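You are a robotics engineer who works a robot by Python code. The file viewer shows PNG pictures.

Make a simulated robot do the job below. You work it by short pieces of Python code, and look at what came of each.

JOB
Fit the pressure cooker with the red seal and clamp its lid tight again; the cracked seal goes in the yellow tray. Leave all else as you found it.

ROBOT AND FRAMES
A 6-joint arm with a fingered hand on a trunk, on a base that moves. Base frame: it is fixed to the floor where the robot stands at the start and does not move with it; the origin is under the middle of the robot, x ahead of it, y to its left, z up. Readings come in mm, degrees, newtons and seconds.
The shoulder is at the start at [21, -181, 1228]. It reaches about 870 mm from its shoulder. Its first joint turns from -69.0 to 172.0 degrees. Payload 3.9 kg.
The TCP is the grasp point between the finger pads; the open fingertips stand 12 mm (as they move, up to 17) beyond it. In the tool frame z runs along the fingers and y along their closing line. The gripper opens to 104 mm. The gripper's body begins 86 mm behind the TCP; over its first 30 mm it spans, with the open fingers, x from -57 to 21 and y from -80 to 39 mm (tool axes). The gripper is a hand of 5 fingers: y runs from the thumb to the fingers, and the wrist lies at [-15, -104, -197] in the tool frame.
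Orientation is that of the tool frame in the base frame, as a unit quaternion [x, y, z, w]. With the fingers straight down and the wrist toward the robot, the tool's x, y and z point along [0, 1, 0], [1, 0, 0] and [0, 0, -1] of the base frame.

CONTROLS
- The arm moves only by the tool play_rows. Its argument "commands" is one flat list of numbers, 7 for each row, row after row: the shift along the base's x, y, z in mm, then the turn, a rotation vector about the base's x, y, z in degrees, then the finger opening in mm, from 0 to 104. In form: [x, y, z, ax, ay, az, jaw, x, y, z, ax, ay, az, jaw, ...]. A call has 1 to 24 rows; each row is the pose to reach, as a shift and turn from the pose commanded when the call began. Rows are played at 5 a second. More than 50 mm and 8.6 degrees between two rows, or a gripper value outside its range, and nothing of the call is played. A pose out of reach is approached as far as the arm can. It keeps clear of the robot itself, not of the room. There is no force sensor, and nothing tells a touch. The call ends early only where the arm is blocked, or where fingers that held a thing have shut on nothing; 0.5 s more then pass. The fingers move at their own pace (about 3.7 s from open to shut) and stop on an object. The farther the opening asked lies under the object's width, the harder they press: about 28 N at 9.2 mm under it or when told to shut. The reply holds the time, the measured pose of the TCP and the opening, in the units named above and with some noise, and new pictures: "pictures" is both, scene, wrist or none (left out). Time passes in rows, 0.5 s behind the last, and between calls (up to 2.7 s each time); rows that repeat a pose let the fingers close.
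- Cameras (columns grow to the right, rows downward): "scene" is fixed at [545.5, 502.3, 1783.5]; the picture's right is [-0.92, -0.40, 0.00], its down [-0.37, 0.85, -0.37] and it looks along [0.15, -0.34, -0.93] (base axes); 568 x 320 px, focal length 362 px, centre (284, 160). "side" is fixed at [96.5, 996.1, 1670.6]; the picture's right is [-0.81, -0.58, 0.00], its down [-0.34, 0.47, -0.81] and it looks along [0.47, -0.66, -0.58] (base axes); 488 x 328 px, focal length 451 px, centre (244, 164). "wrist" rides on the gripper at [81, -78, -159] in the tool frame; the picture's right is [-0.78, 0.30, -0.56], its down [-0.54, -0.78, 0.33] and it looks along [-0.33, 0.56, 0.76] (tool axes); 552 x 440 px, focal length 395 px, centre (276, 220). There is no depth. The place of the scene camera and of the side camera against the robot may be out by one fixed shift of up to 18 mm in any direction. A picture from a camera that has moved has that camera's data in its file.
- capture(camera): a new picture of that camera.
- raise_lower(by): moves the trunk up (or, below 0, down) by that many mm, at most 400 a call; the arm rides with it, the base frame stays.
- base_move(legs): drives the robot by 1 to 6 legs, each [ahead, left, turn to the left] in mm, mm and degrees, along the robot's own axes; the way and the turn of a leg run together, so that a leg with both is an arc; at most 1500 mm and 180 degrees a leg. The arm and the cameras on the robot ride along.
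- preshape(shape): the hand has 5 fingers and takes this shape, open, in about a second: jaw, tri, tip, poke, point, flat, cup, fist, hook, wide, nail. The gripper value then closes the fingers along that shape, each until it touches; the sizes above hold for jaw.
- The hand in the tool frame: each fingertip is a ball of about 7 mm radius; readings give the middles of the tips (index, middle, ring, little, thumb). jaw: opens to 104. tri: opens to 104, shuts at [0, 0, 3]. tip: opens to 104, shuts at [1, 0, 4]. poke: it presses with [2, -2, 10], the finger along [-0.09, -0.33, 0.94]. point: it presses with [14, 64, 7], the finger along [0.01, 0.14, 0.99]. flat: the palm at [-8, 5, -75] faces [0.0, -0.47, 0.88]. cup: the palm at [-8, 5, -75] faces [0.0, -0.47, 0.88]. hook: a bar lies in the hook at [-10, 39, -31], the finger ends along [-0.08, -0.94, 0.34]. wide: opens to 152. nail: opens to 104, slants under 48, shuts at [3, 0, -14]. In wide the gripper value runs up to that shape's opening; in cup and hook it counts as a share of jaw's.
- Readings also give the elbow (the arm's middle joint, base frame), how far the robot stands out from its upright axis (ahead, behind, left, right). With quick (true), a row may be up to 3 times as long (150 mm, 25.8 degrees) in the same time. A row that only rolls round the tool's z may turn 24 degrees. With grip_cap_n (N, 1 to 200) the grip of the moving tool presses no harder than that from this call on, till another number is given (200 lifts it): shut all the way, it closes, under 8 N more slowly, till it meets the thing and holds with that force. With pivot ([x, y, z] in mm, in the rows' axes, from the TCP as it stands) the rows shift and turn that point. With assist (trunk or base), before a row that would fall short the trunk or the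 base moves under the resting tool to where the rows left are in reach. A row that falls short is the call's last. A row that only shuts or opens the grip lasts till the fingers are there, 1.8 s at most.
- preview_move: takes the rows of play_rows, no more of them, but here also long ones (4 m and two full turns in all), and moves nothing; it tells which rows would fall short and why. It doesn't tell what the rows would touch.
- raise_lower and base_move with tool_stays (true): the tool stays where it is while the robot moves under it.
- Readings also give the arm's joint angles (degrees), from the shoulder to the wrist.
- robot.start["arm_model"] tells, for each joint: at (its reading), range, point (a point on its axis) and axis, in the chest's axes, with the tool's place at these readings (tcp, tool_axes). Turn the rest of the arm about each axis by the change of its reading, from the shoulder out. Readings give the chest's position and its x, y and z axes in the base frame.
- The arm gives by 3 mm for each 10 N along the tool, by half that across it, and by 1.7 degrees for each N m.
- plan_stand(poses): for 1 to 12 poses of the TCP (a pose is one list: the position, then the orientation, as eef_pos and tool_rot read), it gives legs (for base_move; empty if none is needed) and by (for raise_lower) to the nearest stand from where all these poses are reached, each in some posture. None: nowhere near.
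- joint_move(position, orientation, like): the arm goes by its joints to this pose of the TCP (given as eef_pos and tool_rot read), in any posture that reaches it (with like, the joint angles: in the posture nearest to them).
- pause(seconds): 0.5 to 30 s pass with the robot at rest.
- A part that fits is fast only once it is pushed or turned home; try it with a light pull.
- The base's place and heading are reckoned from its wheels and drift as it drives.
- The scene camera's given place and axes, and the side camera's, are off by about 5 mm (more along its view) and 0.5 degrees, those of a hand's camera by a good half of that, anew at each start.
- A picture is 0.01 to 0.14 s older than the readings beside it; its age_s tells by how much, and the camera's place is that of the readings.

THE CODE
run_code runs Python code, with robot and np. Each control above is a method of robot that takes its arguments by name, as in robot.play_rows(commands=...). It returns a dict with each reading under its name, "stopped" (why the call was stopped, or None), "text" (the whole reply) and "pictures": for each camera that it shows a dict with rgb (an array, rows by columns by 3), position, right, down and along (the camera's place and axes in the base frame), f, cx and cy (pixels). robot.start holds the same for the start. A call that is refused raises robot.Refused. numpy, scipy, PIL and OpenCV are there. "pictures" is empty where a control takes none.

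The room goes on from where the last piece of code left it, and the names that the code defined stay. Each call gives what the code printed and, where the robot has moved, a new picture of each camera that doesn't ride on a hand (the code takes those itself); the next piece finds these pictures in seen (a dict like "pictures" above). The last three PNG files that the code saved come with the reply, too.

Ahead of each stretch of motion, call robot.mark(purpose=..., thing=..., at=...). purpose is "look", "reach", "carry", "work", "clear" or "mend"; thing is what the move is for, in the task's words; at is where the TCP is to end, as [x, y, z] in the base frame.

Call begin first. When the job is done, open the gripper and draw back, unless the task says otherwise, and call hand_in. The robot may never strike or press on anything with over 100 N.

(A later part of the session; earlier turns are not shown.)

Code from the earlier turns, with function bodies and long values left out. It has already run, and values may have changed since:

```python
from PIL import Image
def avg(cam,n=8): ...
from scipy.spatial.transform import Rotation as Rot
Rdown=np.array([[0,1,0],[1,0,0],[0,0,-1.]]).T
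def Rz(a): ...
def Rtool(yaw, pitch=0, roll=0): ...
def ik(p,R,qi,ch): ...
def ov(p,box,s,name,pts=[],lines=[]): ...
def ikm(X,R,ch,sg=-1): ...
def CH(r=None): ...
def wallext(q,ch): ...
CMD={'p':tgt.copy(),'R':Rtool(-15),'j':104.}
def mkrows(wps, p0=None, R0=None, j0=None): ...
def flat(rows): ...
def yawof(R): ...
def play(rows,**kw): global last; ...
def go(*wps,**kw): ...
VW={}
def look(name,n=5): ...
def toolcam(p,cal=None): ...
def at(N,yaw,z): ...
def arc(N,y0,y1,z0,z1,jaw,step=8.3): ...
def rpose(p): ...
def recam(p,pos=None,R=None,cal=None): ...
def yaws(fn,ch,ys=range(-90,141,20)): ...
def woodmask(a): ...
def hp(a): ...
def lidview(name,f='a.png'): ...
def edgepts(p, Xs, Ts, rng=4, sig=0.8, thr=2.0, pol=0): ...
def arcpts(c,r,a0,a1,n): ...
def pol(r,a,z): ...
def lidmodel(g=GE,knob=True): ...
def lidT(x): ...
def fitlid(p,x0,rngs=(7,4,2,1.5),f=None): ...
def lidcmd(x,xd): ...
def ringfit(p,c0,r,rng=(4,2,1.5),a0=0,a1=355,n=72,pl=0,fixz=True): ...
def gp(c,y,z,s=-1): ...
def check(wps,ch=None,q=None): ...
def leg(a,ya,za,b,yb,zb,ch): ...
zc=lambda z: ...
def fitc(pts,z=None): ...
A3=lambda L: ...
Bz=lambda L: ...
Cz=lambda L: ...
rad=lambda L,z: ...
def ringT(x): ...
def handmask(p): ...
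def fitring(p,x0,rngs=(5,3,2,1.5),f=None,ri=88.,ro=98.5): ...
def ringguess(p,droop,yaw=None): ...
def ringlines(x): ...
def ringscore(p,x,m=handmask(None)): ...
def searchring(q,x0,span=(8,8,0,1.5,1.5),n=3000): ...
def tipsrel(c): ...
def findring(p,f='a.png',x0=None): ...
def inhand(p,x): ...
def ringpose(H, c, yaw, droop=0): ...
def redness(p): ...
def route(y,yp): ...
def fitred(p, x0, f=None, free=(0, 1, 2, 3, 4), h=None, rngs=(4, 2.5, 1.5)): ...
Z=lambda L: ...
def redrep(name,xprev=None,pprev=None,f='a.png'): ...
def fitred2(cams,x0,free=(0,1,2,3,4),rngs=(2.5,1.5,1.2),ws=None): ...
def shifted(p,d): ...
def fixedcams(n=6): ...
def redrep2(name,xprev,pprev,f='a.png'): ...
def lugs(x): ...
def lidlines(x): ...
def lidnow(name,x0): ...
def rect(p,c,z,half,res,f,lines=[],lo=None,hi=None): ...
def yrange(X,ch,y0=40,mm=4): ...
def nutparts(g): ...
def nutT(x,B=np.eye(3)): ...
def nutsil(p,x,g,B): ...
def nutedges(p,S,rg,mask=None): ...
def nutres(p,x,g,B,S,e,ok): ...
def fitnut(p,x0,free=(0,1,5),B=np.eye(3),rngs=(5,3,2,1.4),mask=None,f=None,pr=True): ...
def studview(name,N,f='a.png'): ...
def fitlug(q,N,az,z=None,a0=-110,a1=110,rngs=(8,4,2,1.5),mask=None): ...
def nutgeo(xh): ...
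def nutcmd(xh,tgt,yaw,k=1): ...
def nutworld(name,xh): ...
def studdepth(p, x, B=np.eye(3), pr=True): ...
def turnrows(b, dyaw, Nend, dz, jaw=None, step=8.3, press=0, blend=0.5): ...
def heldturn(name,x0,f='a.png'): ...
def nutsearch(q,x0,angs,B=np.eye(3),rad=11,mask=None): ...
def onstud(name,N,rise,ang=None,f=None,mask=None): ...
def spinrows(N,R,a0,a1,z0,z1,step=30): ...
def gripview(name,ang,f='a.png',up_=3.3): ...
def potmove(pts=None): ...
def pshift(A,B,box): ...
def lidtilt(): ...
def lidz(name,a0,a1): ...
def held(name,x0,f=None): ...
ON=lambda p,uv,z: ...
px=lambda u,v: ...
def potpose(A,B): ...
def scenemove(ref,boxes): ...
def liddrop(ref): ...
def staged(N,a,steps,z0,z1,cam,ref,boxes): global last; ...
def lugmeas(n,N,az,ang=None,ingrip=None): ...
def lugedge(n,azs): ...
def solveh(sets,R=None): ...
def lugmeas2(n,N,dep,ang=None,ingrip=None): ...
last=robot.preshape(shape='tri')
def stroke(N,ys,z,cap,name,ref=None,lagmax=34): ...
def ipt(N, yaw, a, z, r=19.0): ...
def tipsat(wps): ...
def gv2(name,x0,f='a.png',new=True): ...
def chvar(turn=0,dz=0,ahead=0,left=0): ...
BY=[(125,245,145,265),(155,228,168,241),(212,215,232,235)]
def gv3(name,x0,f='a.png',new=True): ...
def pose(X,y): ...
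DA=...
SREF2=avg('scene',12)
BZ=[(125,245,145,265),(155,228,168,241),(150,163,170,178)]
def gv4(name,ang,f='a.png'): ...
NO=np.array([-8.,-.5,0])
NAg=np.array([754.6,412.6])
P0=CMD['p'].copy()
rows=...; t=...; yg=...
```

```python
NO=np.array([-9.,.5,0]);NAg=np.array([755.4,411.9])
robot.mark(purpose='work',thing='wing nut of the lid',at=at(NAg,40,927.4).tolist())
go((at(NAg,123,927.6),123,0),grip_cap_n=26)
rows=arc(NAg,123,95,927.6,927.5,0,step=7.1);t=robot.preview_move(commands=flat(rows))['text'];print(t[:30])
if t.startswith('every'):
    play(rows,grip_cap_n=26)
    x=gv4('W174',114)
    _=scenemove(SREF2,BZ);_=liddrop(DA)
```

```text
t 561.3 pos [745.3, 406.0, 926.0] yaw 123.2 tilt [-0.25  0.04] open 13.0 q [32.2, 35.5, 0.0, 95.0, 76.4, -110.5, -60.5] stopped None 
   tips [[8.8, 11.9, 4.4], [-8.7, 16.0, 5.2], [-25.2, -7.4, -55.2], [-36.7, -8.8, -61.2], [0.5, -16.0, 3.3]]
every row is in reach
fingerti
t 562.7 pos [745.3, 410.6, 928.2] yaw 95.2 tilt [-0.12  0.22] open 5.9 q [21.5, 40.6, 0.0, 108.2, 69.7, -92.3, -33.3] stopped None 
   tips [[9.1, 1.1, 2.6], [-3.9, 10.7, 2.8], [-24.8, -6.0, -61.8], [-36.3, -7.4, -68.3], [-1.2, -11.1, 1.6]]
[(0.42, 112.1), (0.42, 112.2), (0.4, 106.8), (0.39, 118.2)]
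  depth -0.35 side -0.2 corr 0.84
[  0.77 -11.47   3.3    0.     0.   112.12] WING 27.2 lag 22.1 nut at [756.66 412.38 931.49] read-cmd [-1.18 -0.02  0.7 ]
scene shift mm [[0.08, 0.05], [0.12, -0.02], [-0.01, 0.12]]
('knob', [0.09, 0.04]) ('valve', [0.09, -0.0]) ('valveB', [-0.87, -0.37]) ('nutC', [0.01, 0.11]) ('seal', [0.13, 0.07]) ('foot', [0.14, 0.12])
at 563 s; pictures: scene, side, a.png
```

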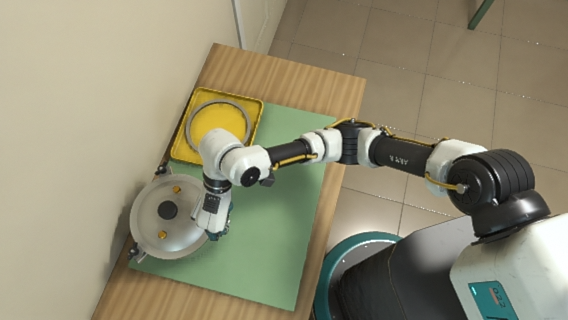

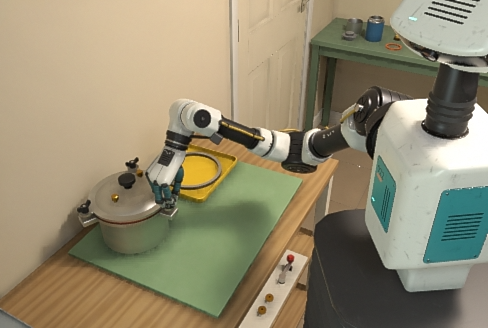

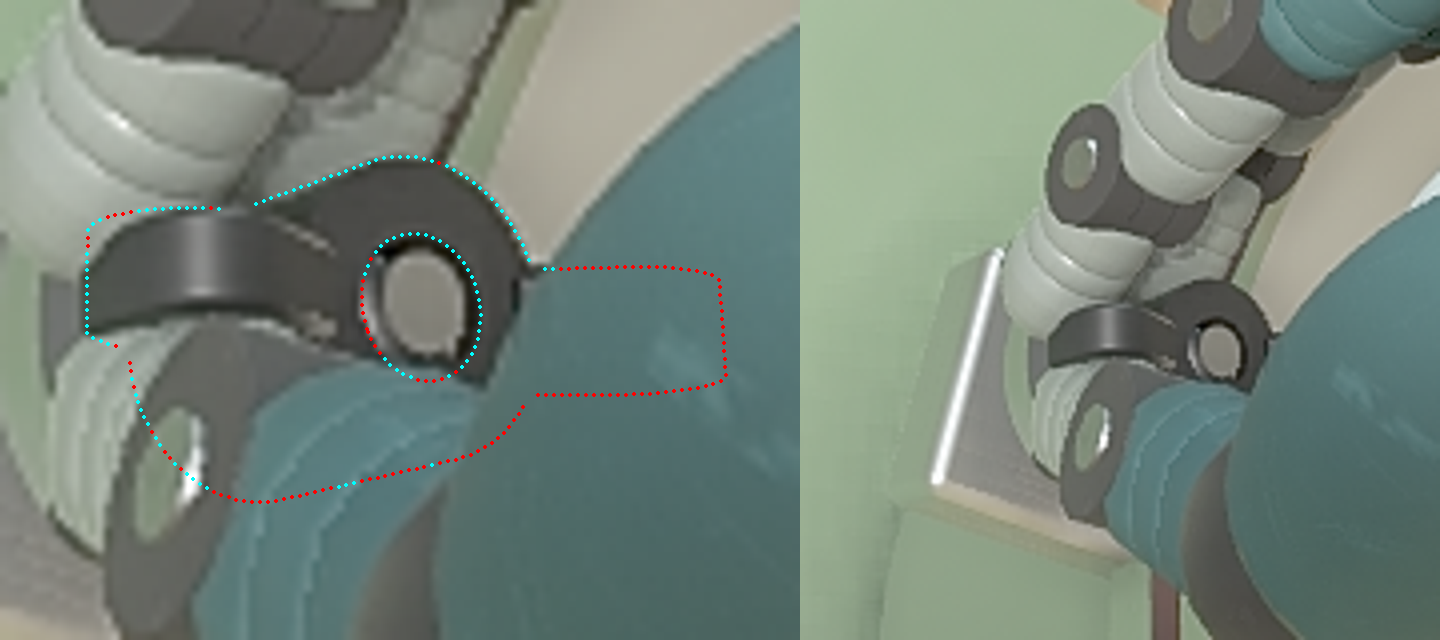

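```python
NO=np.array([-10.,.7,0]);NAg=np.array([756.0,412.3])
rows=arc(NAg,95,58,927.5,927.4,0,step=7.5);t=robot.preview_move(commands=flat(rows))['text'];print(t[:30])
if t.startswith('every'):
    play(rows,grip_cap_n=26)
    x=gv4('W175',118)
    _=scenemove(SREF2,BZ);_=liddrop(DA)
```

```text
every row is in reach
fingerti
t 564.2 pos [744.3, 417.8, 927.1] yaw 58.2 tilt [-0.24  0.42] open 5.2 q [14.9, 33.0, 0.0, 119.2, 40.2, -89.1, 1.6] stopped None 
   tips [[9.6, 0.5, 1.4], [-5.3, 10.9, 2.8], [-24.3, -3.7, -65.0], [-36.7, -6.3, -70.8], [-1.5, -11.1, 2.0]]
[(0.32, 117.0), (0.32, 109.5), (0.31, 101.3), (0.31, 116.2)]
  depth -0.10 side -0.3 corr 0.94
[  1.63 -12.69   3.3    0.     0.   117.01] WING 175.2 lag 27.0 nut at [755.95 412.47 930.34] read-cmd [-2.85  0.79 -0.3 ]
scene shift mm [[-0.08, -0.07], [-0.04, 0.01], [0.01, 0.03]]
('knob', [-0.0, 0.07]) ('valve', [-0.06, 0.02]) ('valveB', [0.06, -0.0]) ('nutC', [-0.06, 0.03]) ('seal', [0.19, 0.09]) ('foot', [0.18, 0.41])
at 564 s; pictures: scene, side, a.png
```

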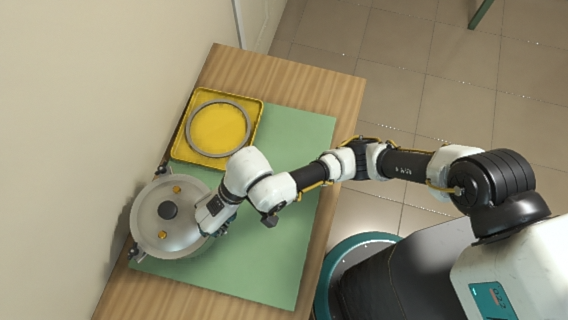

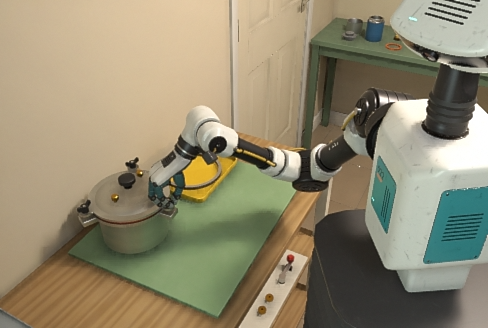

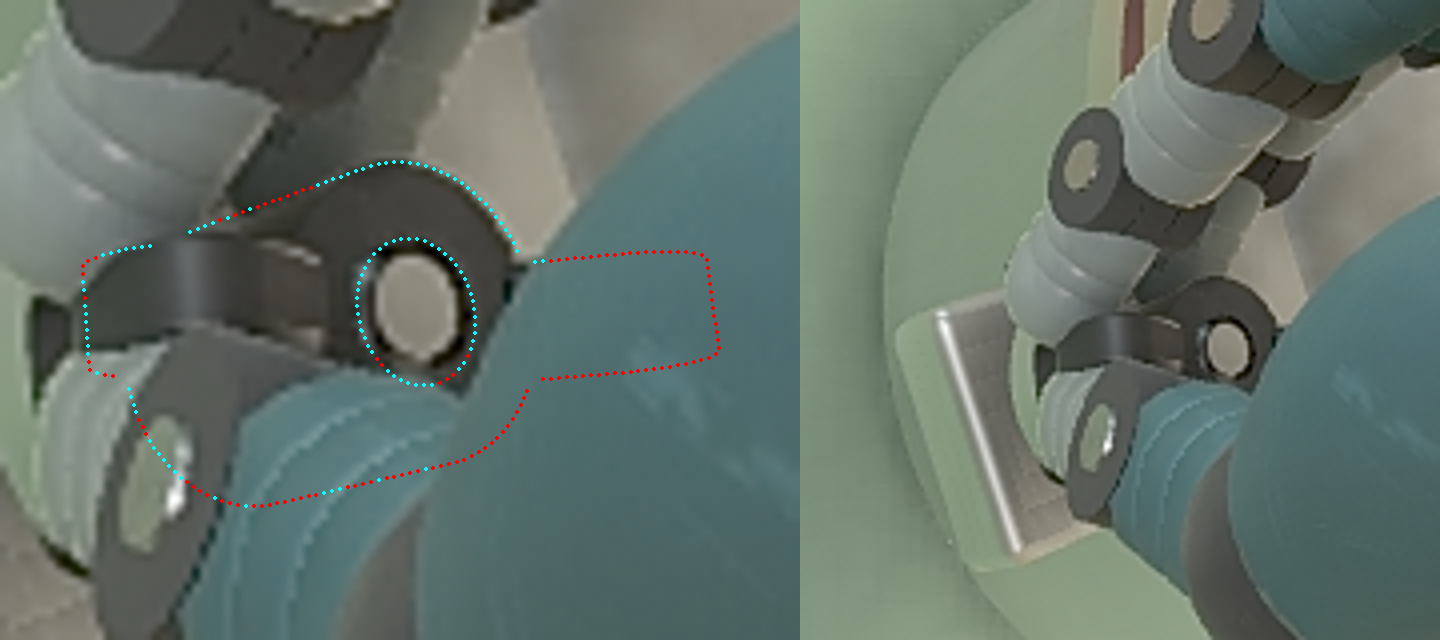

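```python
NO=np.array([-10.5,1.0,0]);NAg=np.array([756.0,412.3])
rows=arc(NAg,58,30,927.4,927.3,0,step=7.5);t=robot.preview_move(commands=flat(rows))['text'];print(t[:30])
if t.startswith('every'):
    play(rows,grip_cap_n=26)
    x=gv4('W176',122)
    _=scenemove(SREF2,BZ);_=liddrop(DA)
```

```text
every row is in reach
fingerti
t 565.6 pos [749.7, 421.5, 926.8] yaw 30.8 tilt [-0.2   0.11] open 7.6 q [17.7, 17.1, 0.0, 118.8, 10.1, -97.1, 15.6] stopped None 
   tips [[7.4, 0.5, 1.3], [-16.1, 13.0, 3.2], [-24.3, -3.7, -65.0], [-36.7, -6.3, -70.8], [-1.1, -13.1, 1.9]]
[(0.42, 123.6), (0.39, 133.0), (0.39, 136.0), (0.38, 125.7)]
  depth -0.50 side -0.1 corr 0.85
[  1.41  -9.83   3.3    0.     0.   123.64] WING 154.2 lag 33.6 nut at [755.91 413.74 930.07] read-cmd [-0.18  0.61 -0.5 ]
scene shift mm [[-1.44, -0.7], [-1.48, 0.3], [0.54, 0.13]]
('knob', [-0.57, 0.23]) ('valve', [-1.4, 0.02]) ('valveB', [-0.27, 0.36]) ('nutC', [-1.21, -0.43]) ('seal', [-0.98, 0.4]) ('foot', [-0.35, 0.31])
at 566 s; pictures: scene, side, a.png
```

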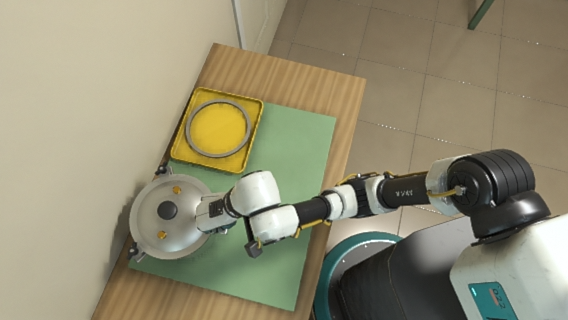

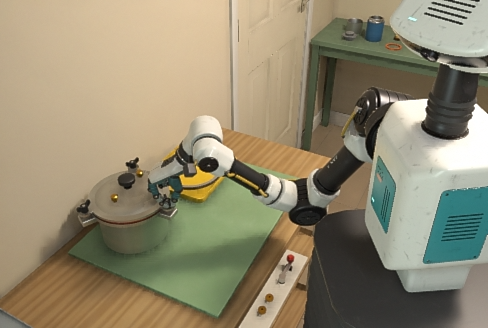

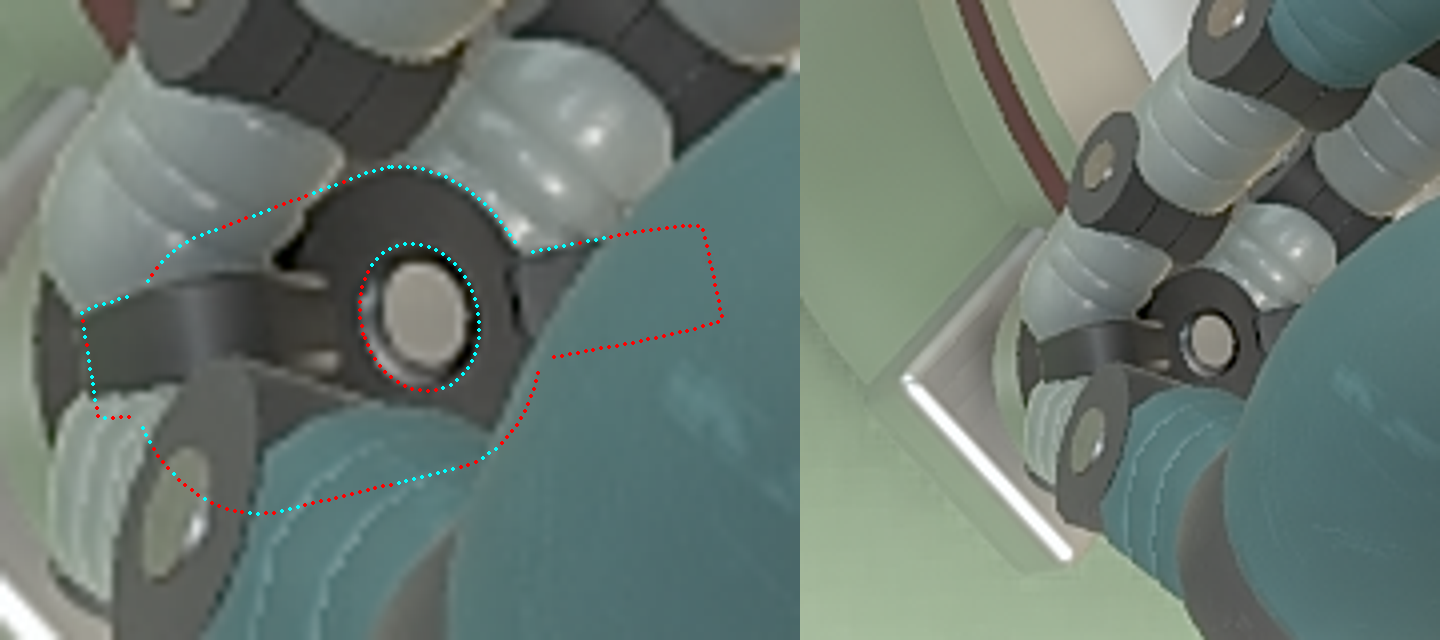

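```python
SREF3=avg('scene',12);DA2=avg('side',16)
NO=np.array([-9.8,1.2,0]);NAg=np.array([755.9,413.3])
rows=arc(NAg,30,16,927.3,927.2,0,step=5);t=robot.preview_move(commands=flat(rows))['text'];print(t[:30])
if t.startswith('every'):
    play(rows,grip_cap_n=28)
    x=gv4('W177',128)
    _=scenemove(SREF3,BZ);_=liddrop(DA2)
```

```text
every row is in reach
fingerti
t 566.7 pos [752.1, 422.0, 927.4] yaw 16.4 tilt [-0.11  0.23] open 6.4 q [20.0, 9.7, 0.0, 115.8, -5.1, -99.4, 21.9] stopped None 
   tips [[8.3, -0.3, 2.2], [-8.3, 15.1, 3.9], [-24.3, -3.7, -65.0], [-36.7, -6.3, -70.8], [-0.3, -12.8, 3.0]]
[(0.56, 134.7), (0.53, 134.8), (0.42, 141.5), (0.4, 127.9)]
  depth -0.35 side 0.2 corr 0.92
[  2.39  -5.27   3.3    0.     0.   134.72] WING 151.0 lag 44.7 nut at [755.87 417.6  930.68] read-cmd [ 0.05 -0.39  0.2 ]
scene shift mm [[-2.24, -0.23], [-1.43, 1.16], [1.95, 0.38]]
('knob', [-0.73, 0.84]) ('valve', [-1.55, 0.64]) ('valveB', [0.33, 0.93]) ('nutC', [-1.53, -0.56]) ('seal', [-1.1, 0.91]) ('foot', [-0.96, 0.65])
at 567 s; pictures: scene, side, a.png
```

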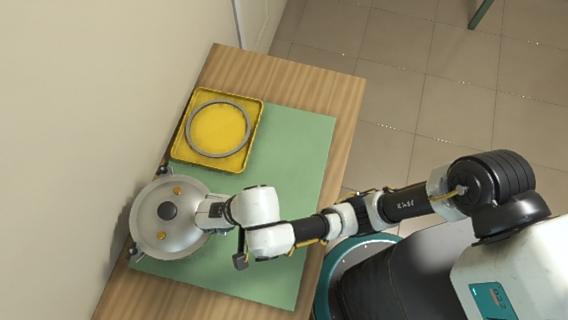

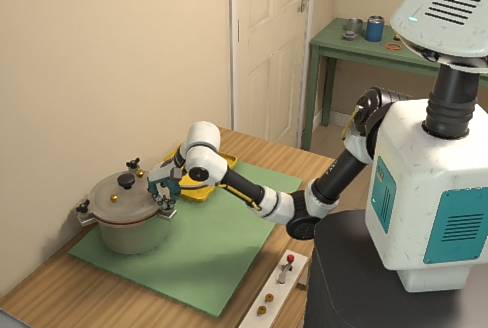

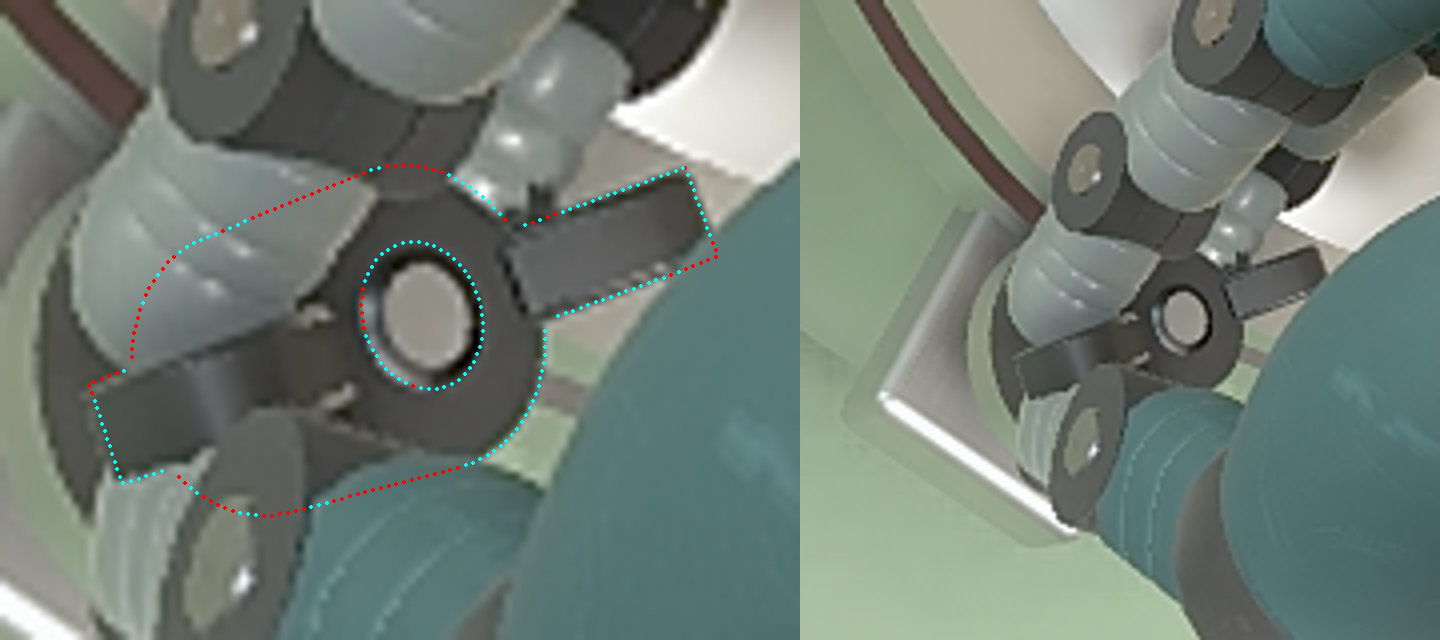

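```python
SREF3=avg('scene',12);DA2=avg('side',16)
NO=np.array([-5.6,2.2,0]);NAg=np.array([755.9,417.2])
rows=arc(NAg,16,2,927.2,927.2,0,step=5);t=robot.preview_move(commands=flat(rows))['text'];print(t[:30])
if t.startswith('every'):
    play(rows,grip_cap_n=28)
    x=gv4('W178',138)
    _=scenemove(SREF3,BZ);_=liddrop(DA2)
```

```text
every row is in reach
fingerti
t 567.8 pos [752.2, 423.9, 927.0] yaw 2.7 tilt [-0.24 -0.09] open 6.8 q [22.4, 4.0, 0.0, 111.6, -18.0, -100.8, 29.3] stopped None 
   tips [[6.6, -1.4, 0.4], [-7.4, 16.1, 3.8], [-24.3, -3.7, -65.0], [-36.7, -6.3, -70.8], [-3.8, -13.1, 1.7]]
[(0.59, 141.4), (0.55, 140.1), (0.44, 145.7), (0.4, 160.8)]
  depth -0.40 side 0.1 corr 0.89
[  2.61  -6.96   3.3    0.     0.   141.44] WING 143.9 lag 51.4 nut at [755.12 417.06 930.3 ] read-cmd [-1.31  1.18 -0.2 ]
scene shift mm [[0.05, 0.01], [0.11, -0.09], [-0.0, -0.06]]
('knob', [0.04, -0.05]) ('valve', [0.07, -0.04]) ('valveB', [0.02, -0.02]) ('nutC', [0.08, -0.08]) ('seal', [0.4, -0.03]) ('foot', [0.12, -0.01])
at 568 s; pictures: scene, side, a.png
```

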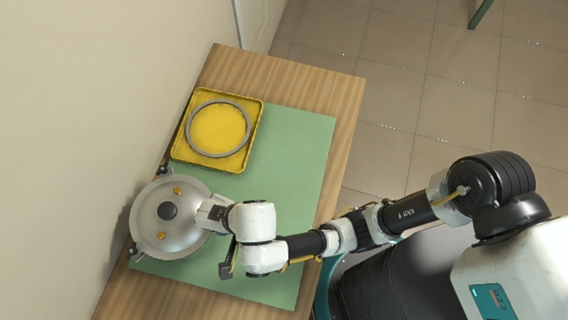

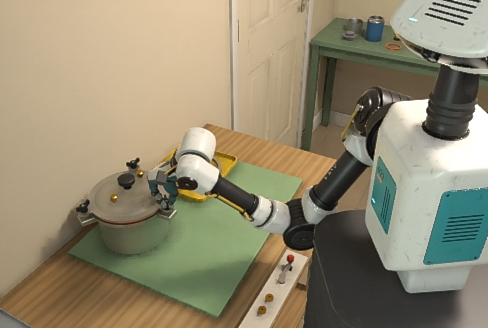

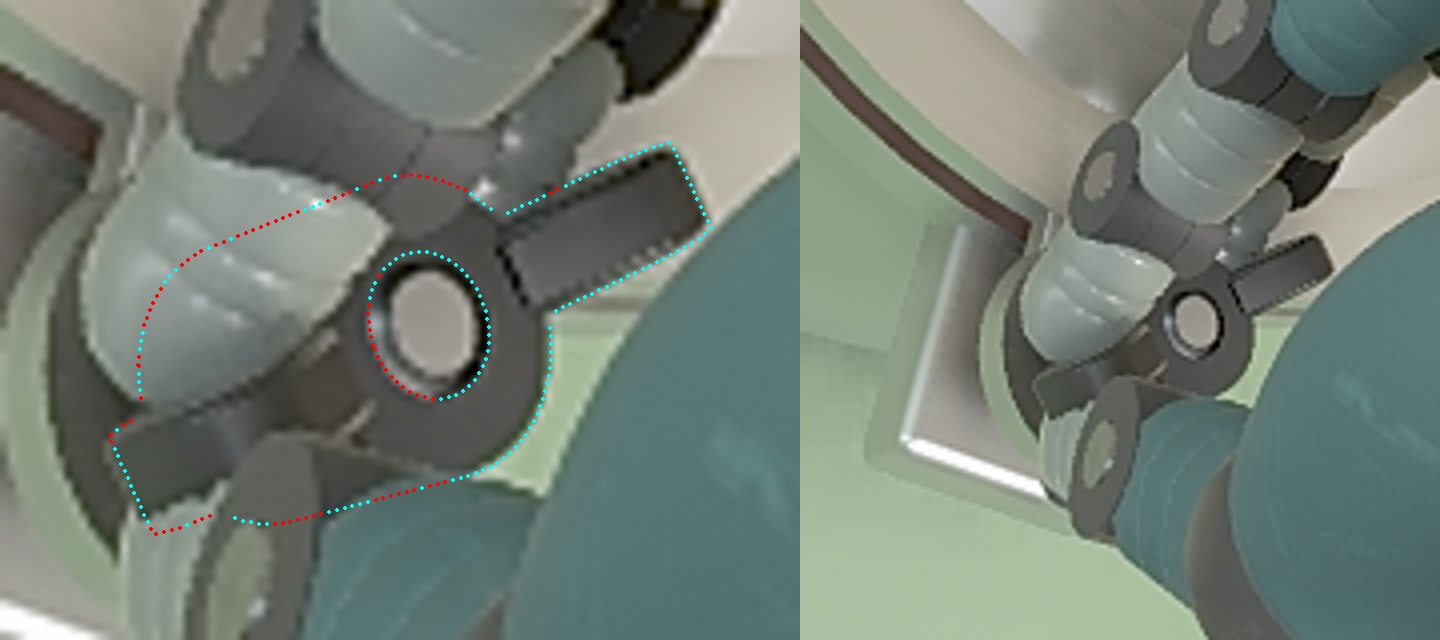

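```python
NO=np.array([-6.6,2.5,0]);NAg=np.array([755.6,417.1])
rows=arc(NAg,2,-8,927.2,927.2,0,step=5.1);t=robot.preview_move(commands=flat(rows))['text'];print(t[:30])
if t.startswith('every'):
    play(rows,grip_cap_n=28)
    x=gv4('W179',144)
    _=scenemove(SREF3,BZ);_=liddrop(DA2)
```

```text
every row is in reach
fingerti
t 568.8 pos [752.6, 426.1, 927.0] yaw -6.9 tilt [-0.14  0.33] open 6.5 q [24.1, 1.1, 0.0, 108.3, -25.6, -101.9, 35.9] stopped None 
   tips [[7.1, -2.9, 1.3], [-9.2, 17.3, 5.3], [-24.3, -3.7, -65.0], [-36.7, -6.3, -70.8], [-4.6, -13.6, 2.4]]
[(0.55, 142.8), (0.54, 141.8), (0.45, 146.6), (0.43, 136.8)]
  depth -0.50 side 0.1 corr 0.91
[  3.02  -7.72   3.3    0.     0.   142.78] WING 135.5 lag 52.8 nut at [754.63 418.04 930.26] read-cmd [-1.44  2.12 -0.2 ]
scene shift mm [[0.06, -0.03], [0.06, -0.08], [-0.05, -0.12]]
('knob', [0.07, -0.11]) ('valve', [0.05, -0.08]) ('valveB', [0.07, -0.01]) ('nutC', [0.16, -0.13]) ('seal', [0.63, -0.1]) ('foot', [-0.01, -0.04])
at 569 s; pictures: scene, side, a.png
```

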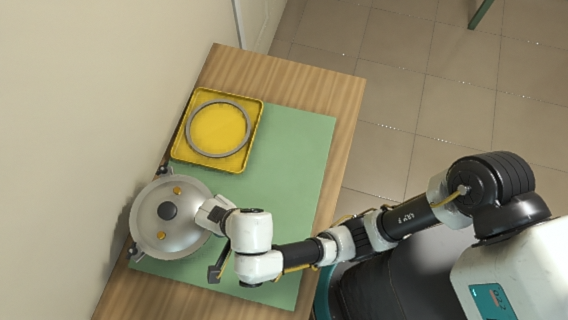

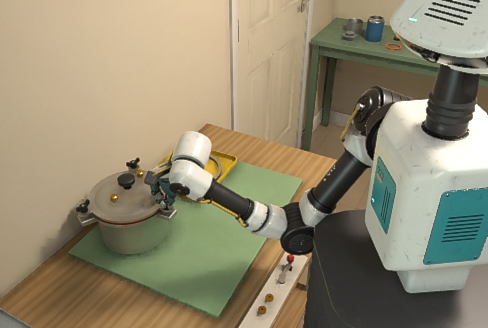

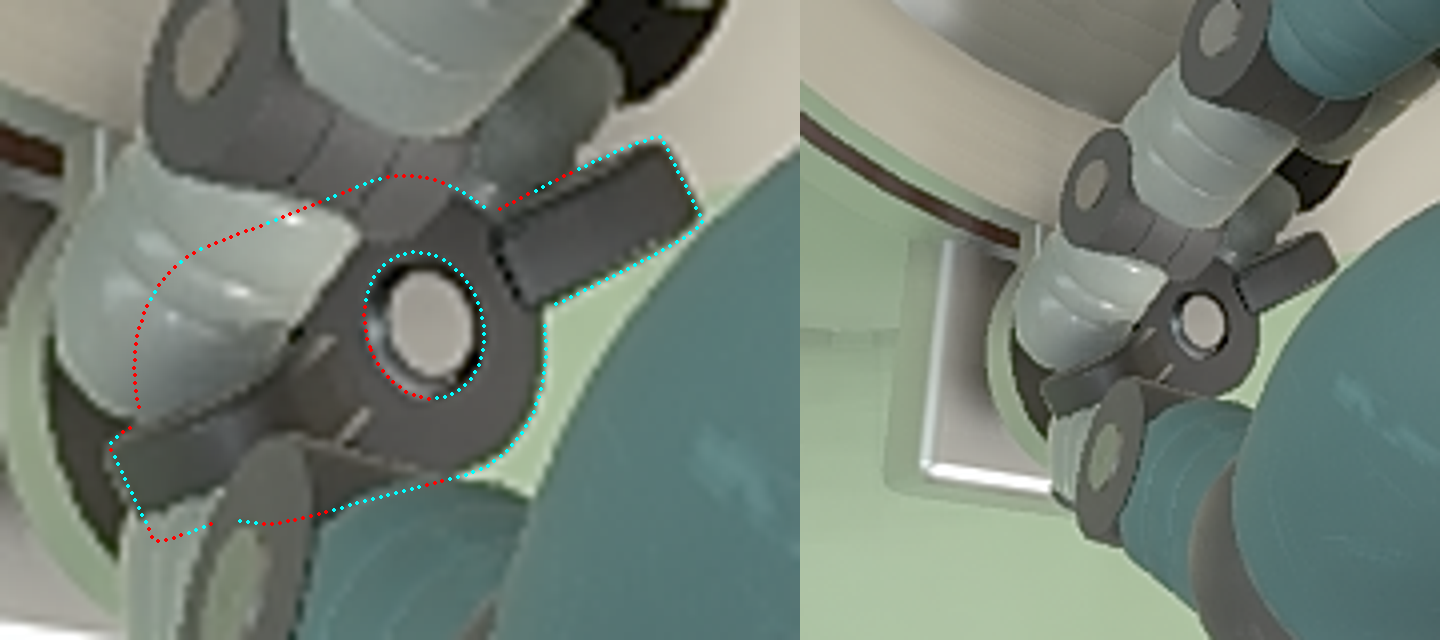

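```python
def Rl(yaw,roll,pitch=0):
    # roll>0: the wrist leans to the hand's right; pitch>0: the wrist leans forward
    return Rz(yaw)@Rot.from_euler('xy',[roll,pitch],degrees=True).as_matrix()@Rtool(0)
print(Rl(0,15)@[0,0,-197],Rl(0,0,15)@[0,0,-197])
NB2=np.array([949.5,350.0,927.5]);NC2=np.array([910.5,553.5,927.5])
for nm,X in(('B',NB2),('C',NC2)):
    for roll,pitch in((0,0),(10,0),(15,0),(20,0),(15,8),(10,10)):
        b=ikm(X-Rl(-10,roll,pitch)@[-6,1,0],Rl(-10,roll,pitch),CH());q=b[0];o=[]
        for y in range(-10,-111,-5):
            R=Rl(y,roll,pitch);q,e,m=ik(X-R@[-6,1,0],R,q,CH())
            if e>1:break
            if y%20==-10 or y%20==10:o.append((y,int(m),int(q[3]),max(wallext(q,CH()))))
        print(nm,roll,pitch,'end',y,o)
```

```text
[  0.   -50.99 190.29] [ 50.99   0.   190.29]
B 0 0 end -70 [(-10, 32, 68, 962), (-30, 28, 58, 1002), (-50, 24, 42, 1043)]
B 10 0 end -90 [(-10, 35, 75, 954), (-30, 30, 69, 984), (-50, 25, 58, 1018), (-70, 21, 40, 1051)]
B 15 0 end -95 [(-10, 38, 78, 949), (-30, 32, 74, 975), (-50, 27, 64, 1005), (-70, 22, 48, 1036), (-90, 18, 20, 1064)]
B 20 0 end -100 [(-10, 41, 81, 944), (-30, 35, 78, 966), (-50, 29, 69, 992), (-70, 23, 55, 1021), (-90, 20, 32, 1049)]
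B 15 8 end -105 [(-10, 32, 71, 973), (-30, 29, 70, 995), (-50, 24, 63, 1019), (-70, 20, 51, 1042), (-90, 18, 33, 1061)]
B 10 10 end -95 [(-10, 29, 66, 983), (-30, 26, 63, 1009), (-50, 22, 56, 1034), (-70, 19, 44, 1058), (-90, 20, 22, 1075)]
C 0 0 end -35 [(-10, 23, 40, 950), (-30, 10, 12, 990)]
C 10 0 end -50 [(-10, 25, 53, 942), (-30, 22, 40, 973)]
C 15 0 end -60 [(-10, 26, 59, 937), (-30, 23, 48, 963), (-50, 21, 28, 994)]
C 20 0 end -70 [(-10, 27, 63, 933), (-30, 23, 55, 954), (-50, 21, 38, 981)]
C 15 8 end -65 [(-10, 28, 52, 962), (-30, 25, 45, 983), (-50, 23, 30, 1007)]
C 10 10 end -55 [(-10, 27, 43, 972), (-30, 25, 35, 997), (-50, 8, 10, 1023)]
at 569 s; pictures: none, as the robot has not moved
```

```python
NB2=np.array([949.6,350.3]);NOl=np.array([-5.0,1.0,0])
def atl(N,y,z,roll):
    return np.array([N[0],N[1],z],float)-Rtool(y)@NOl
P0=CMD['p'].copy();RO=16
w1=[(None,-4,28),(P0+[0,-1,12],-3,None,12),(P0+[3,-4,34],-5,None,25)]
w2=[([790,395,980],Rl(-10,3),None,40),([925,348,980],Rl(-38,13),None,40),(atl(NB2,-43,962,RO),Rl(-43,RO),None,30),(atl(NB2,-44,947,RO),Rl(-44,RO),None,20)]
wps=w1+w2
print(check(wps,q=np.array(last['joint angles'])));t=robot.preview_move(commands=flat(mkrows(wps)))['text'];print(t[:200])
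def walls(rows):
    q=np.array(last['joint angles']);E=[]
    for P,R,j in rows:
        q=ik(P,R,q,CH())[0];E.append(max(wallext(q,CH())))
    return E
E=walls(mkrows(wps));print(E)
if t.startswith('every') and max(E)<1060:
    robot.mark(purpose='clear',thing='wing nut of the lid',at=w1[-1][0].tolist())
    go(*w1,grip_cap_n=19)
    look('W180',8);print(onstud('W180',NAg,-0.5,135,f='c.png'))
    robot.mark(purpose='reach',thing='wing nut of the lid',at=atl(NB2,-44,929,RO).tolist())
    go(*w2)
    look('W181',8);print(onstud('W181',NB2,-0.5,78,f='a.png'))
    DB=liddrop(DA2)
    Image.fromarray(np.clip(VW['W181']['rgb'],0,255).astype('uint8')).resize((1104,880),Image.LANCZOS).save('b.png')
```

```text
err 0 marg 6 sv 78 q2 2..22
every row is in reach
fingertips at the last pose, as now bent (base frame): [[956.0, 361.0, 947.0], [959.0, 337.0, 939.0], [920.0, 327.0, 1002.0], [910.0, 319.0, 1003.0], [940.0, 360.0, 943.0]]
[767, 766, 766, 772, 789, 807, 846, 886, 925, 963, 977, 992, 993]
t 570.1 pos [756.6, 420.4, 962.7] yaw -4.9 tilt [-0.08  0.08] open 28.7 q [27.7, 2.7, 0.0, 110.8, -24.0, -106.9, 32.2] stopped None 
   tips [[9.1, 21.8, 3.7], [-9.4, 20.3, 4.2], [-24.5, -7.1, -57.1], [-36.5, -8.2, -64.5], [0.3, -22.5, 3.6]]
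nut [754.77 417.05 930.6    0.     0.   136.34] med 0.22 216 / 232
  depth -0.25 side -0.0 corr 0.95
(array([754.77, 417.05, 930.6 ,   0.  ,   0.  , 136.34]), np.float64(-0.2499999999999989))
t 572.5 pos [953.0, 352.7, 949.3] yaw -44.0 tilt [10.72 11.33] open 28.2 q [43.2, 20.8, 0.0, 71.2, -15.8, -89.1, 76.2] stopped None 
   tips [[9.1, 21.8, 3.7], [-9.4, 20.3, 4.2], [-25.2, -7.3, -55.9], [-36.6, -9.6, -61.7], [0.3, -22.5, 3.6]]
nut [949.01 349.46 930.6    0.     0.    79.45] med 0.22 198 / 254
  depth -0.10 side -0.1 corr 0.95
(array([949.01, 349.46, 930.6 ,   0.  ,   0.  ,  79.45]), np.float64(-0.09999999999999876))
('knob', [0.19, -0.2]) ('valve', [-0.1, 0.17]) ('valveB', [-0.38, 0.18]) ('nutC', [0.13, -0.25]) ('seal', [0.4, -0.22]) ('foot', [0.13, 0.18])
at 572 s; pictures: scene, side, c.png, a.png, b.png
```

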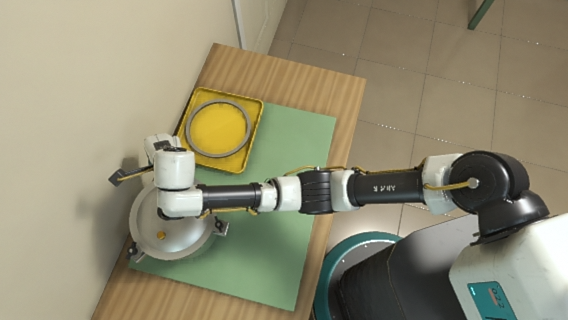

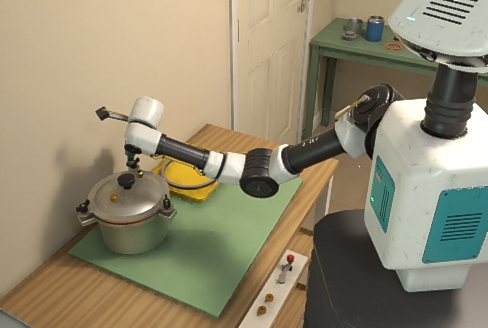

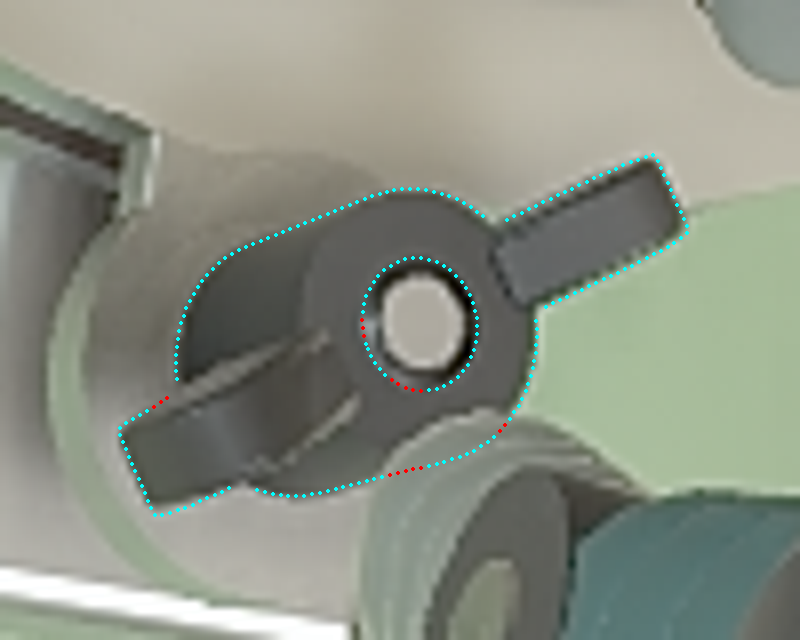

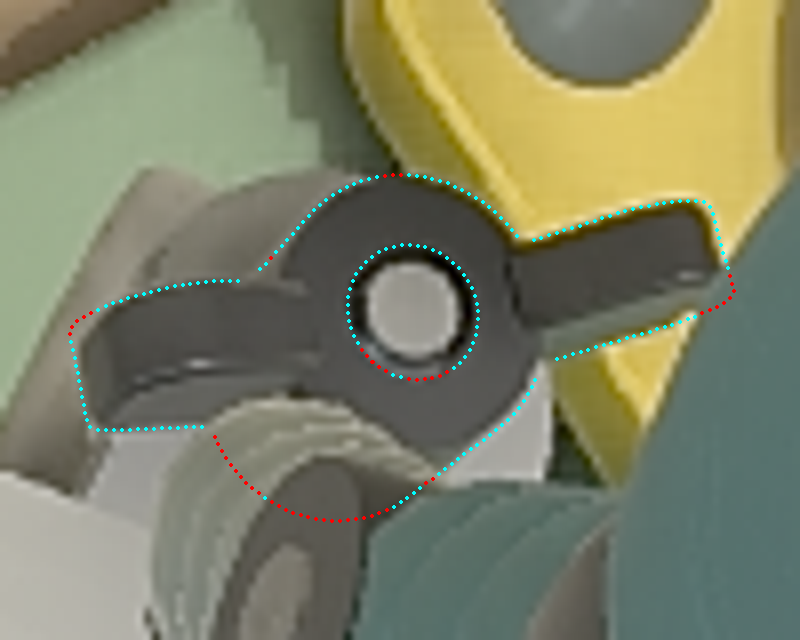

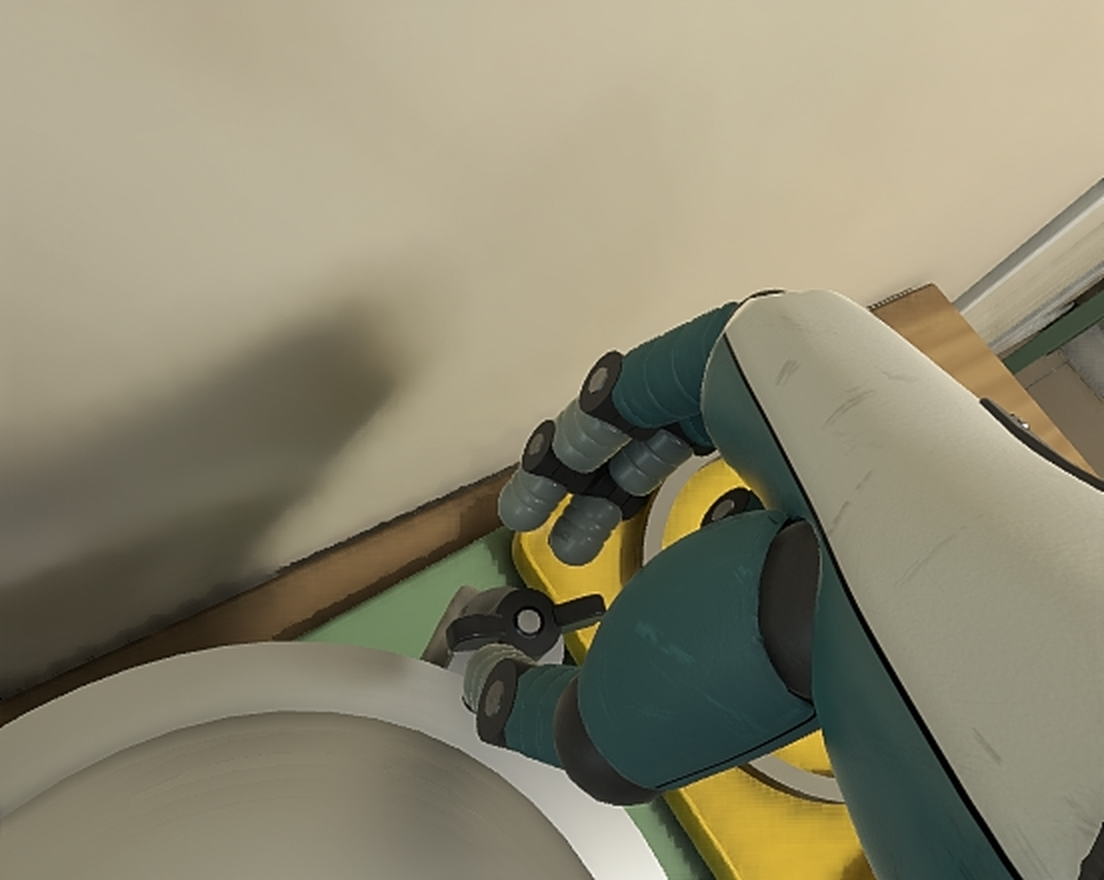

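```python
NB2=np.array([949.0,350.0]);NOl=np.array([-4.5,1.0,0])
SREF3=avg('scene',12)
go((atl(NB2,-44,928.3,RO),None,None,7),(None,None,0),grip_cap_n=26)
def lv(name,N,ang,f='a.png'):
    import io,contextlib
    p=look(name,10);q=recam(p);x=nutsearch(q,[N[0],N[1],930.6,0,0,0],ang+np.arange(-20,21,4));res=[]
    for a in np.arange(ang-20,ang+21,5):
        b=io.StringIO()
        with contextlib.redirect_stdout(b):
            y=fitnut(q,np.r_[x[:5],a],rngs=(2.5,2,1.4),f='')
        w=b.getvalue().split();res.append((int(w[-3])/int(w[-1])-.3*float(w[-4]),y,fitnut.im))
    res.sort(key=lambda r:-r[0]);print([(round(r[0],2),round(float(r[1][5]),1)) for r in res[:4]]);x=res[0][1]
    pos,R=rpose(p);yw=np.degrees(np.arctan2(R[1,1],R[0,1]));tw=np.degrees(Rot.from_matrix(R@CMD['R'].T).as_rotvec())
    print(x,'lag %.1f'%((x[5]-90-yw+90)%180-90),'in hand',Rtool(yw).T@(x[:3]-pos),'read-cmd',last['eef_pos']-CMD['p'],'twist',tw)
    W=Image.new('RGB',(1440,640));W.paste(res[0][2],(0,0));q2=dict(q);q2['rgb']=255*(q['rgb']/255)**.6;W.paste(ov(q2,(185,215,345,375),4,None),(800,0));W.save(f);return x
x=lv('W182',NB2,79)
_=scenemove(SREF3,BY);_=liddrop(DB)
```

```text
t 575.4 pos [951.5, 355.6, 928.8] yaw -43.9 tilt [10.71 11.35] open 8.0 q [41.4, 20.4, 0.0, 70.4, -15.9, -86.8, 77.5] stopped None 
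   tips [[6.2, 5.0, 3.1], [-8.1, 16.2, 4.3], [-25.1, -7.0, -61.4], [-36.4, -8.1, -66.6], [-0.5, -11.2, 2.1]]
[(0.44, 79.4), (0.38, 77.0), (0.35, 95.3), (0.34, 99.9)]
[948.58 350.65 930.6    0.     0.    79.41] lag 33.3 in hand [-5.59  1.33 -1.8 ] read-cmd [0.09 1.67 0.5 ] twist [-0.03  0.16  0.11]
scene shift mm [[0.05, -0.17], [-0.11, 0.07], [-0.0, 0.16]]
('knob', [0.05, 0.04]) ('valve', [-0.01, -0.08]) ('valveB', [0.18, 0.05]) ('nutC', [0.03, -0.02]) ('seal', [0.12, 0.05]) ('foot', [0.1, -0.03])
at 575 s; pictures: scene, side, a.png
```

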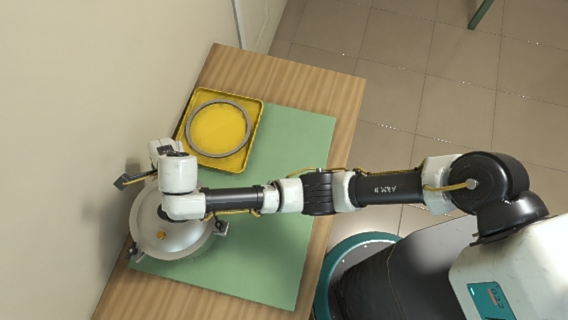

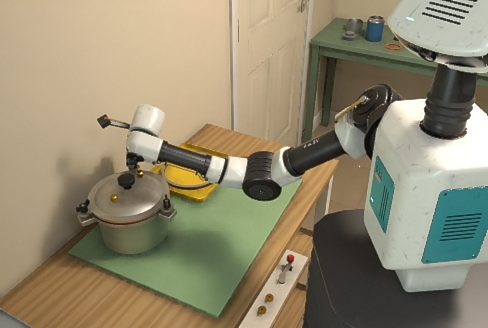

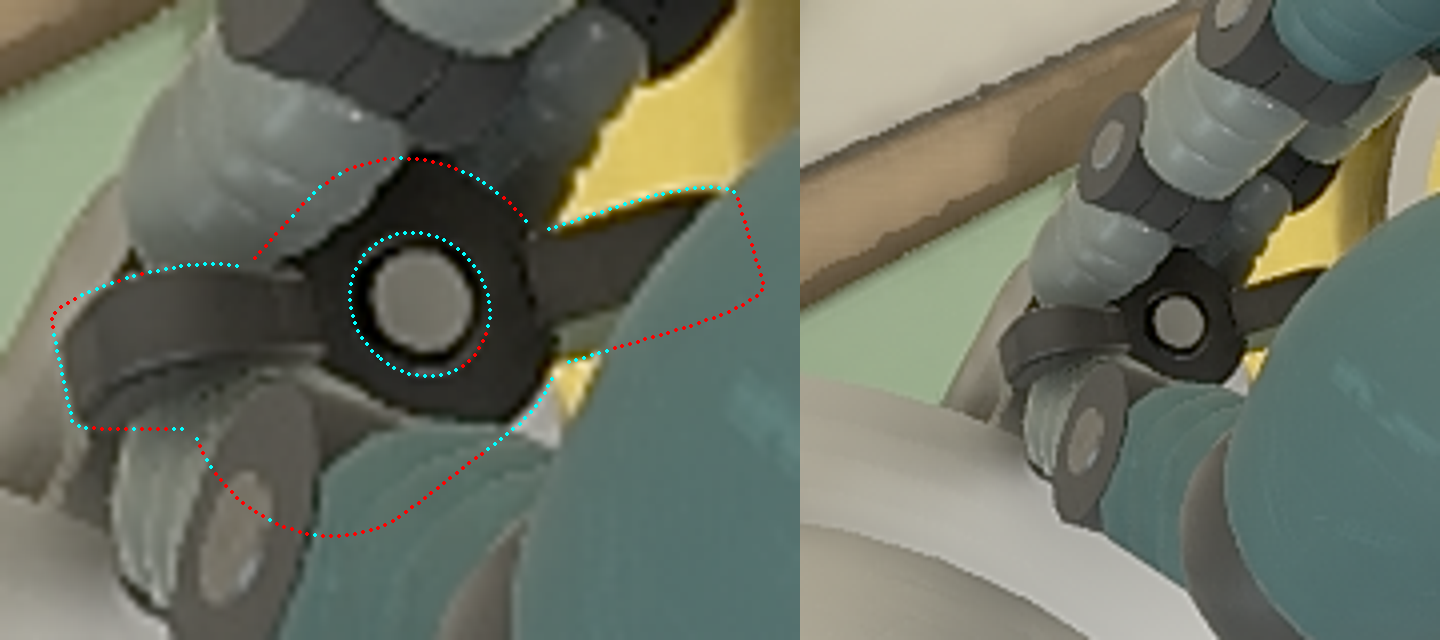

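```python
NB2=np.array([948.7,350.4]);NOl=np.array([-5.8,1.8,0])
def arcl(N,y0,y1,z,roll,step=6):
    n=int(np.ceil(abs(y1-y0)/step))
    return [(atl(N,y,z,roll),Rl(y,roll),0) for y in np.linspace(y0,y1,n+1)[1:]]
rows=arcl(NB2,-44,-70,928.2,RO);t=robot.preview_move(commands=flat(rows))['text'];E=walls(rows);print(t[:30],E)
if t.startswith('every') and max(E)<1060:
    robot.mark(purpose='work',thing='wing nut of the lid',at=atl(NB2,-86,928.2,RO).tolist())
    play(rows,grip_cap_n=28)
    x=lv('W183',NB2,66)
    _=scenemove(SREF3,BY);_=liddrop(DB)
```

```text
every row is in reach
fingerti [1000, 1008, 1017, 1025, 1032]
t 577.0 pos [954.1, 353.0, 928.7] yaw -69.1 tilt [15.14  5.43] open 7.2 q [51.1, 15.4, 0.0, 53.1, -29.4, -93.2, 100.3] stopped None 
   tips [[6.1, -2.4, -0.5], [-15.8, 18.1, 3.8], [-24.9, -5.0, -65.6], [-36.6, -6.1, -71.1], [-9.9, -9.7, 1.1]]
[(0.47, 71.8), (0.47, 66.3), (0.44, 75.0), (0.43, 66.0)]
[945.58 345.24 930.6    0.     0.    71.75] lag 51.2 in hand [-10.7    4.28  -1.9 ] read-cmd [ 0.57 -1.08  0.5 ] twist [-0.13 -0.27  0.55]
scene shift mm [[-4.13, 9.82], [32.53, -6.91], [-4.45, -3.77]]
('knob', [-1.19, -0.71]) ('valve', [-3.95, -1.71]) ('valveB', [3.08, -0.12]) ('nutC', [-3.06, -5.32]) ('seal', [-1.03, -0.94]) ('foot', [-0.89, -0.98])
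at 577 s; pictures: scene, side, a.png
```

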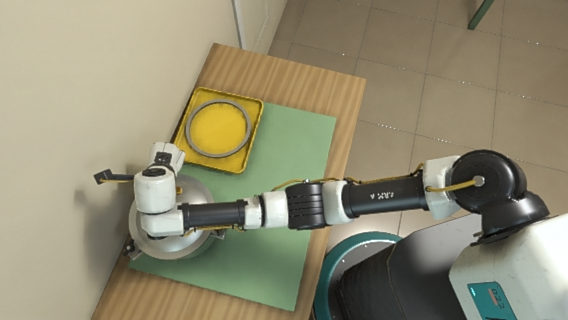

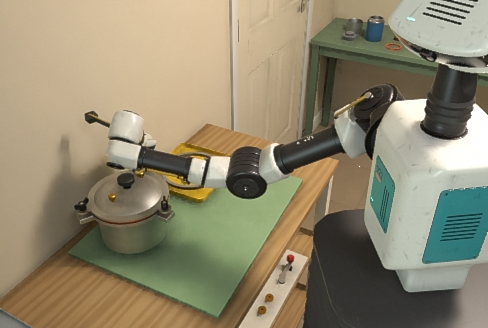

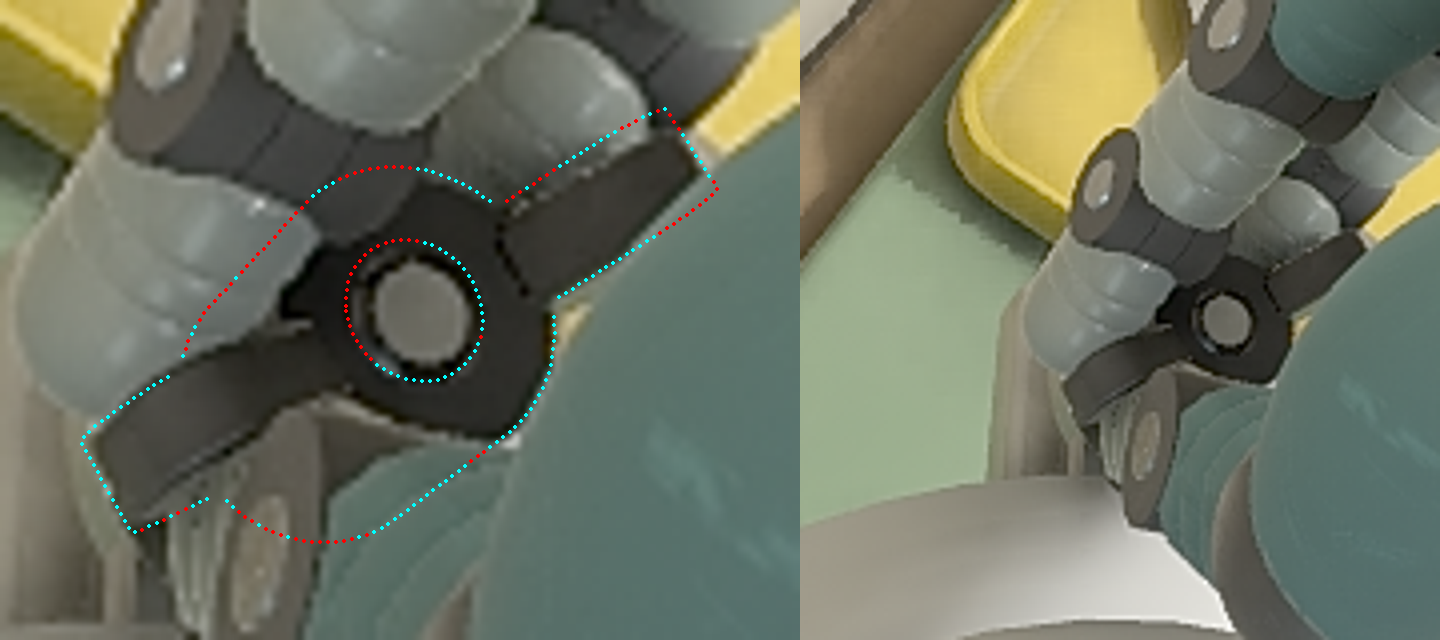

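```python
NB2=np.array([945.6,345.8]);NOl=np.array([-10.5,4.0,0]);DB2=avg('side',16)
rows=arcl(NB2,-70,-85,928.2,RO,step=5.1);t=robot.preview_move(commands=flat(rows))['text'];E=walls(rows);print(t[:30],E,CMD['p'],rows[0][0])
if t.startswith('every') and max(E)<1060:
    play(rows,grip_cap_n=28)
    x=lv('W184',NB2,64)
    _=liddrop(DB2)
```

```text
every row is in reach
fingerti [1041, 1048, 1055] [953.53 354.08 928.2 ] [954.71 352.38 928.2 ]
t 578.0 pos [953.8, 353.0, 929.1] yaw -84.4 tilt [15.51  1.43] open 6.2 q [60.3, 13.8, 0.0, 35.6, -32.8, -95.9, 115.5] stopped None 
   tips [[5.8, -3.5, 0.4], [-5.1, 18.7, 4.8], [-24.9, -5.0, -65.6], [-36.6, -6.1, -71.1], [-10.1, -8.0, -0.2]]
[(0.61, 68.4), (0.54, 67.2), (0.42, 76.3), (0.4, 75.1)]
[946.14 346.12 930.6    0.     0.    68.44] lag 63.1 in hand [-8.27  6.14 -1.5 ] read-cmd [-1.91  2.3   0.9 ] twist [-0.07  0.16  0.38]
('knob', [-0.09, -0.07]) ('valve', [0.02, -0.02]) ('valveB', [-0.24, 0.27]) ('nutC', [0.06, 0.24]) ('seal', [-0.08, -0.24]) ('foot', [-0.17, -0.05])
at 578 s; pictures: scene, side, a.png
```

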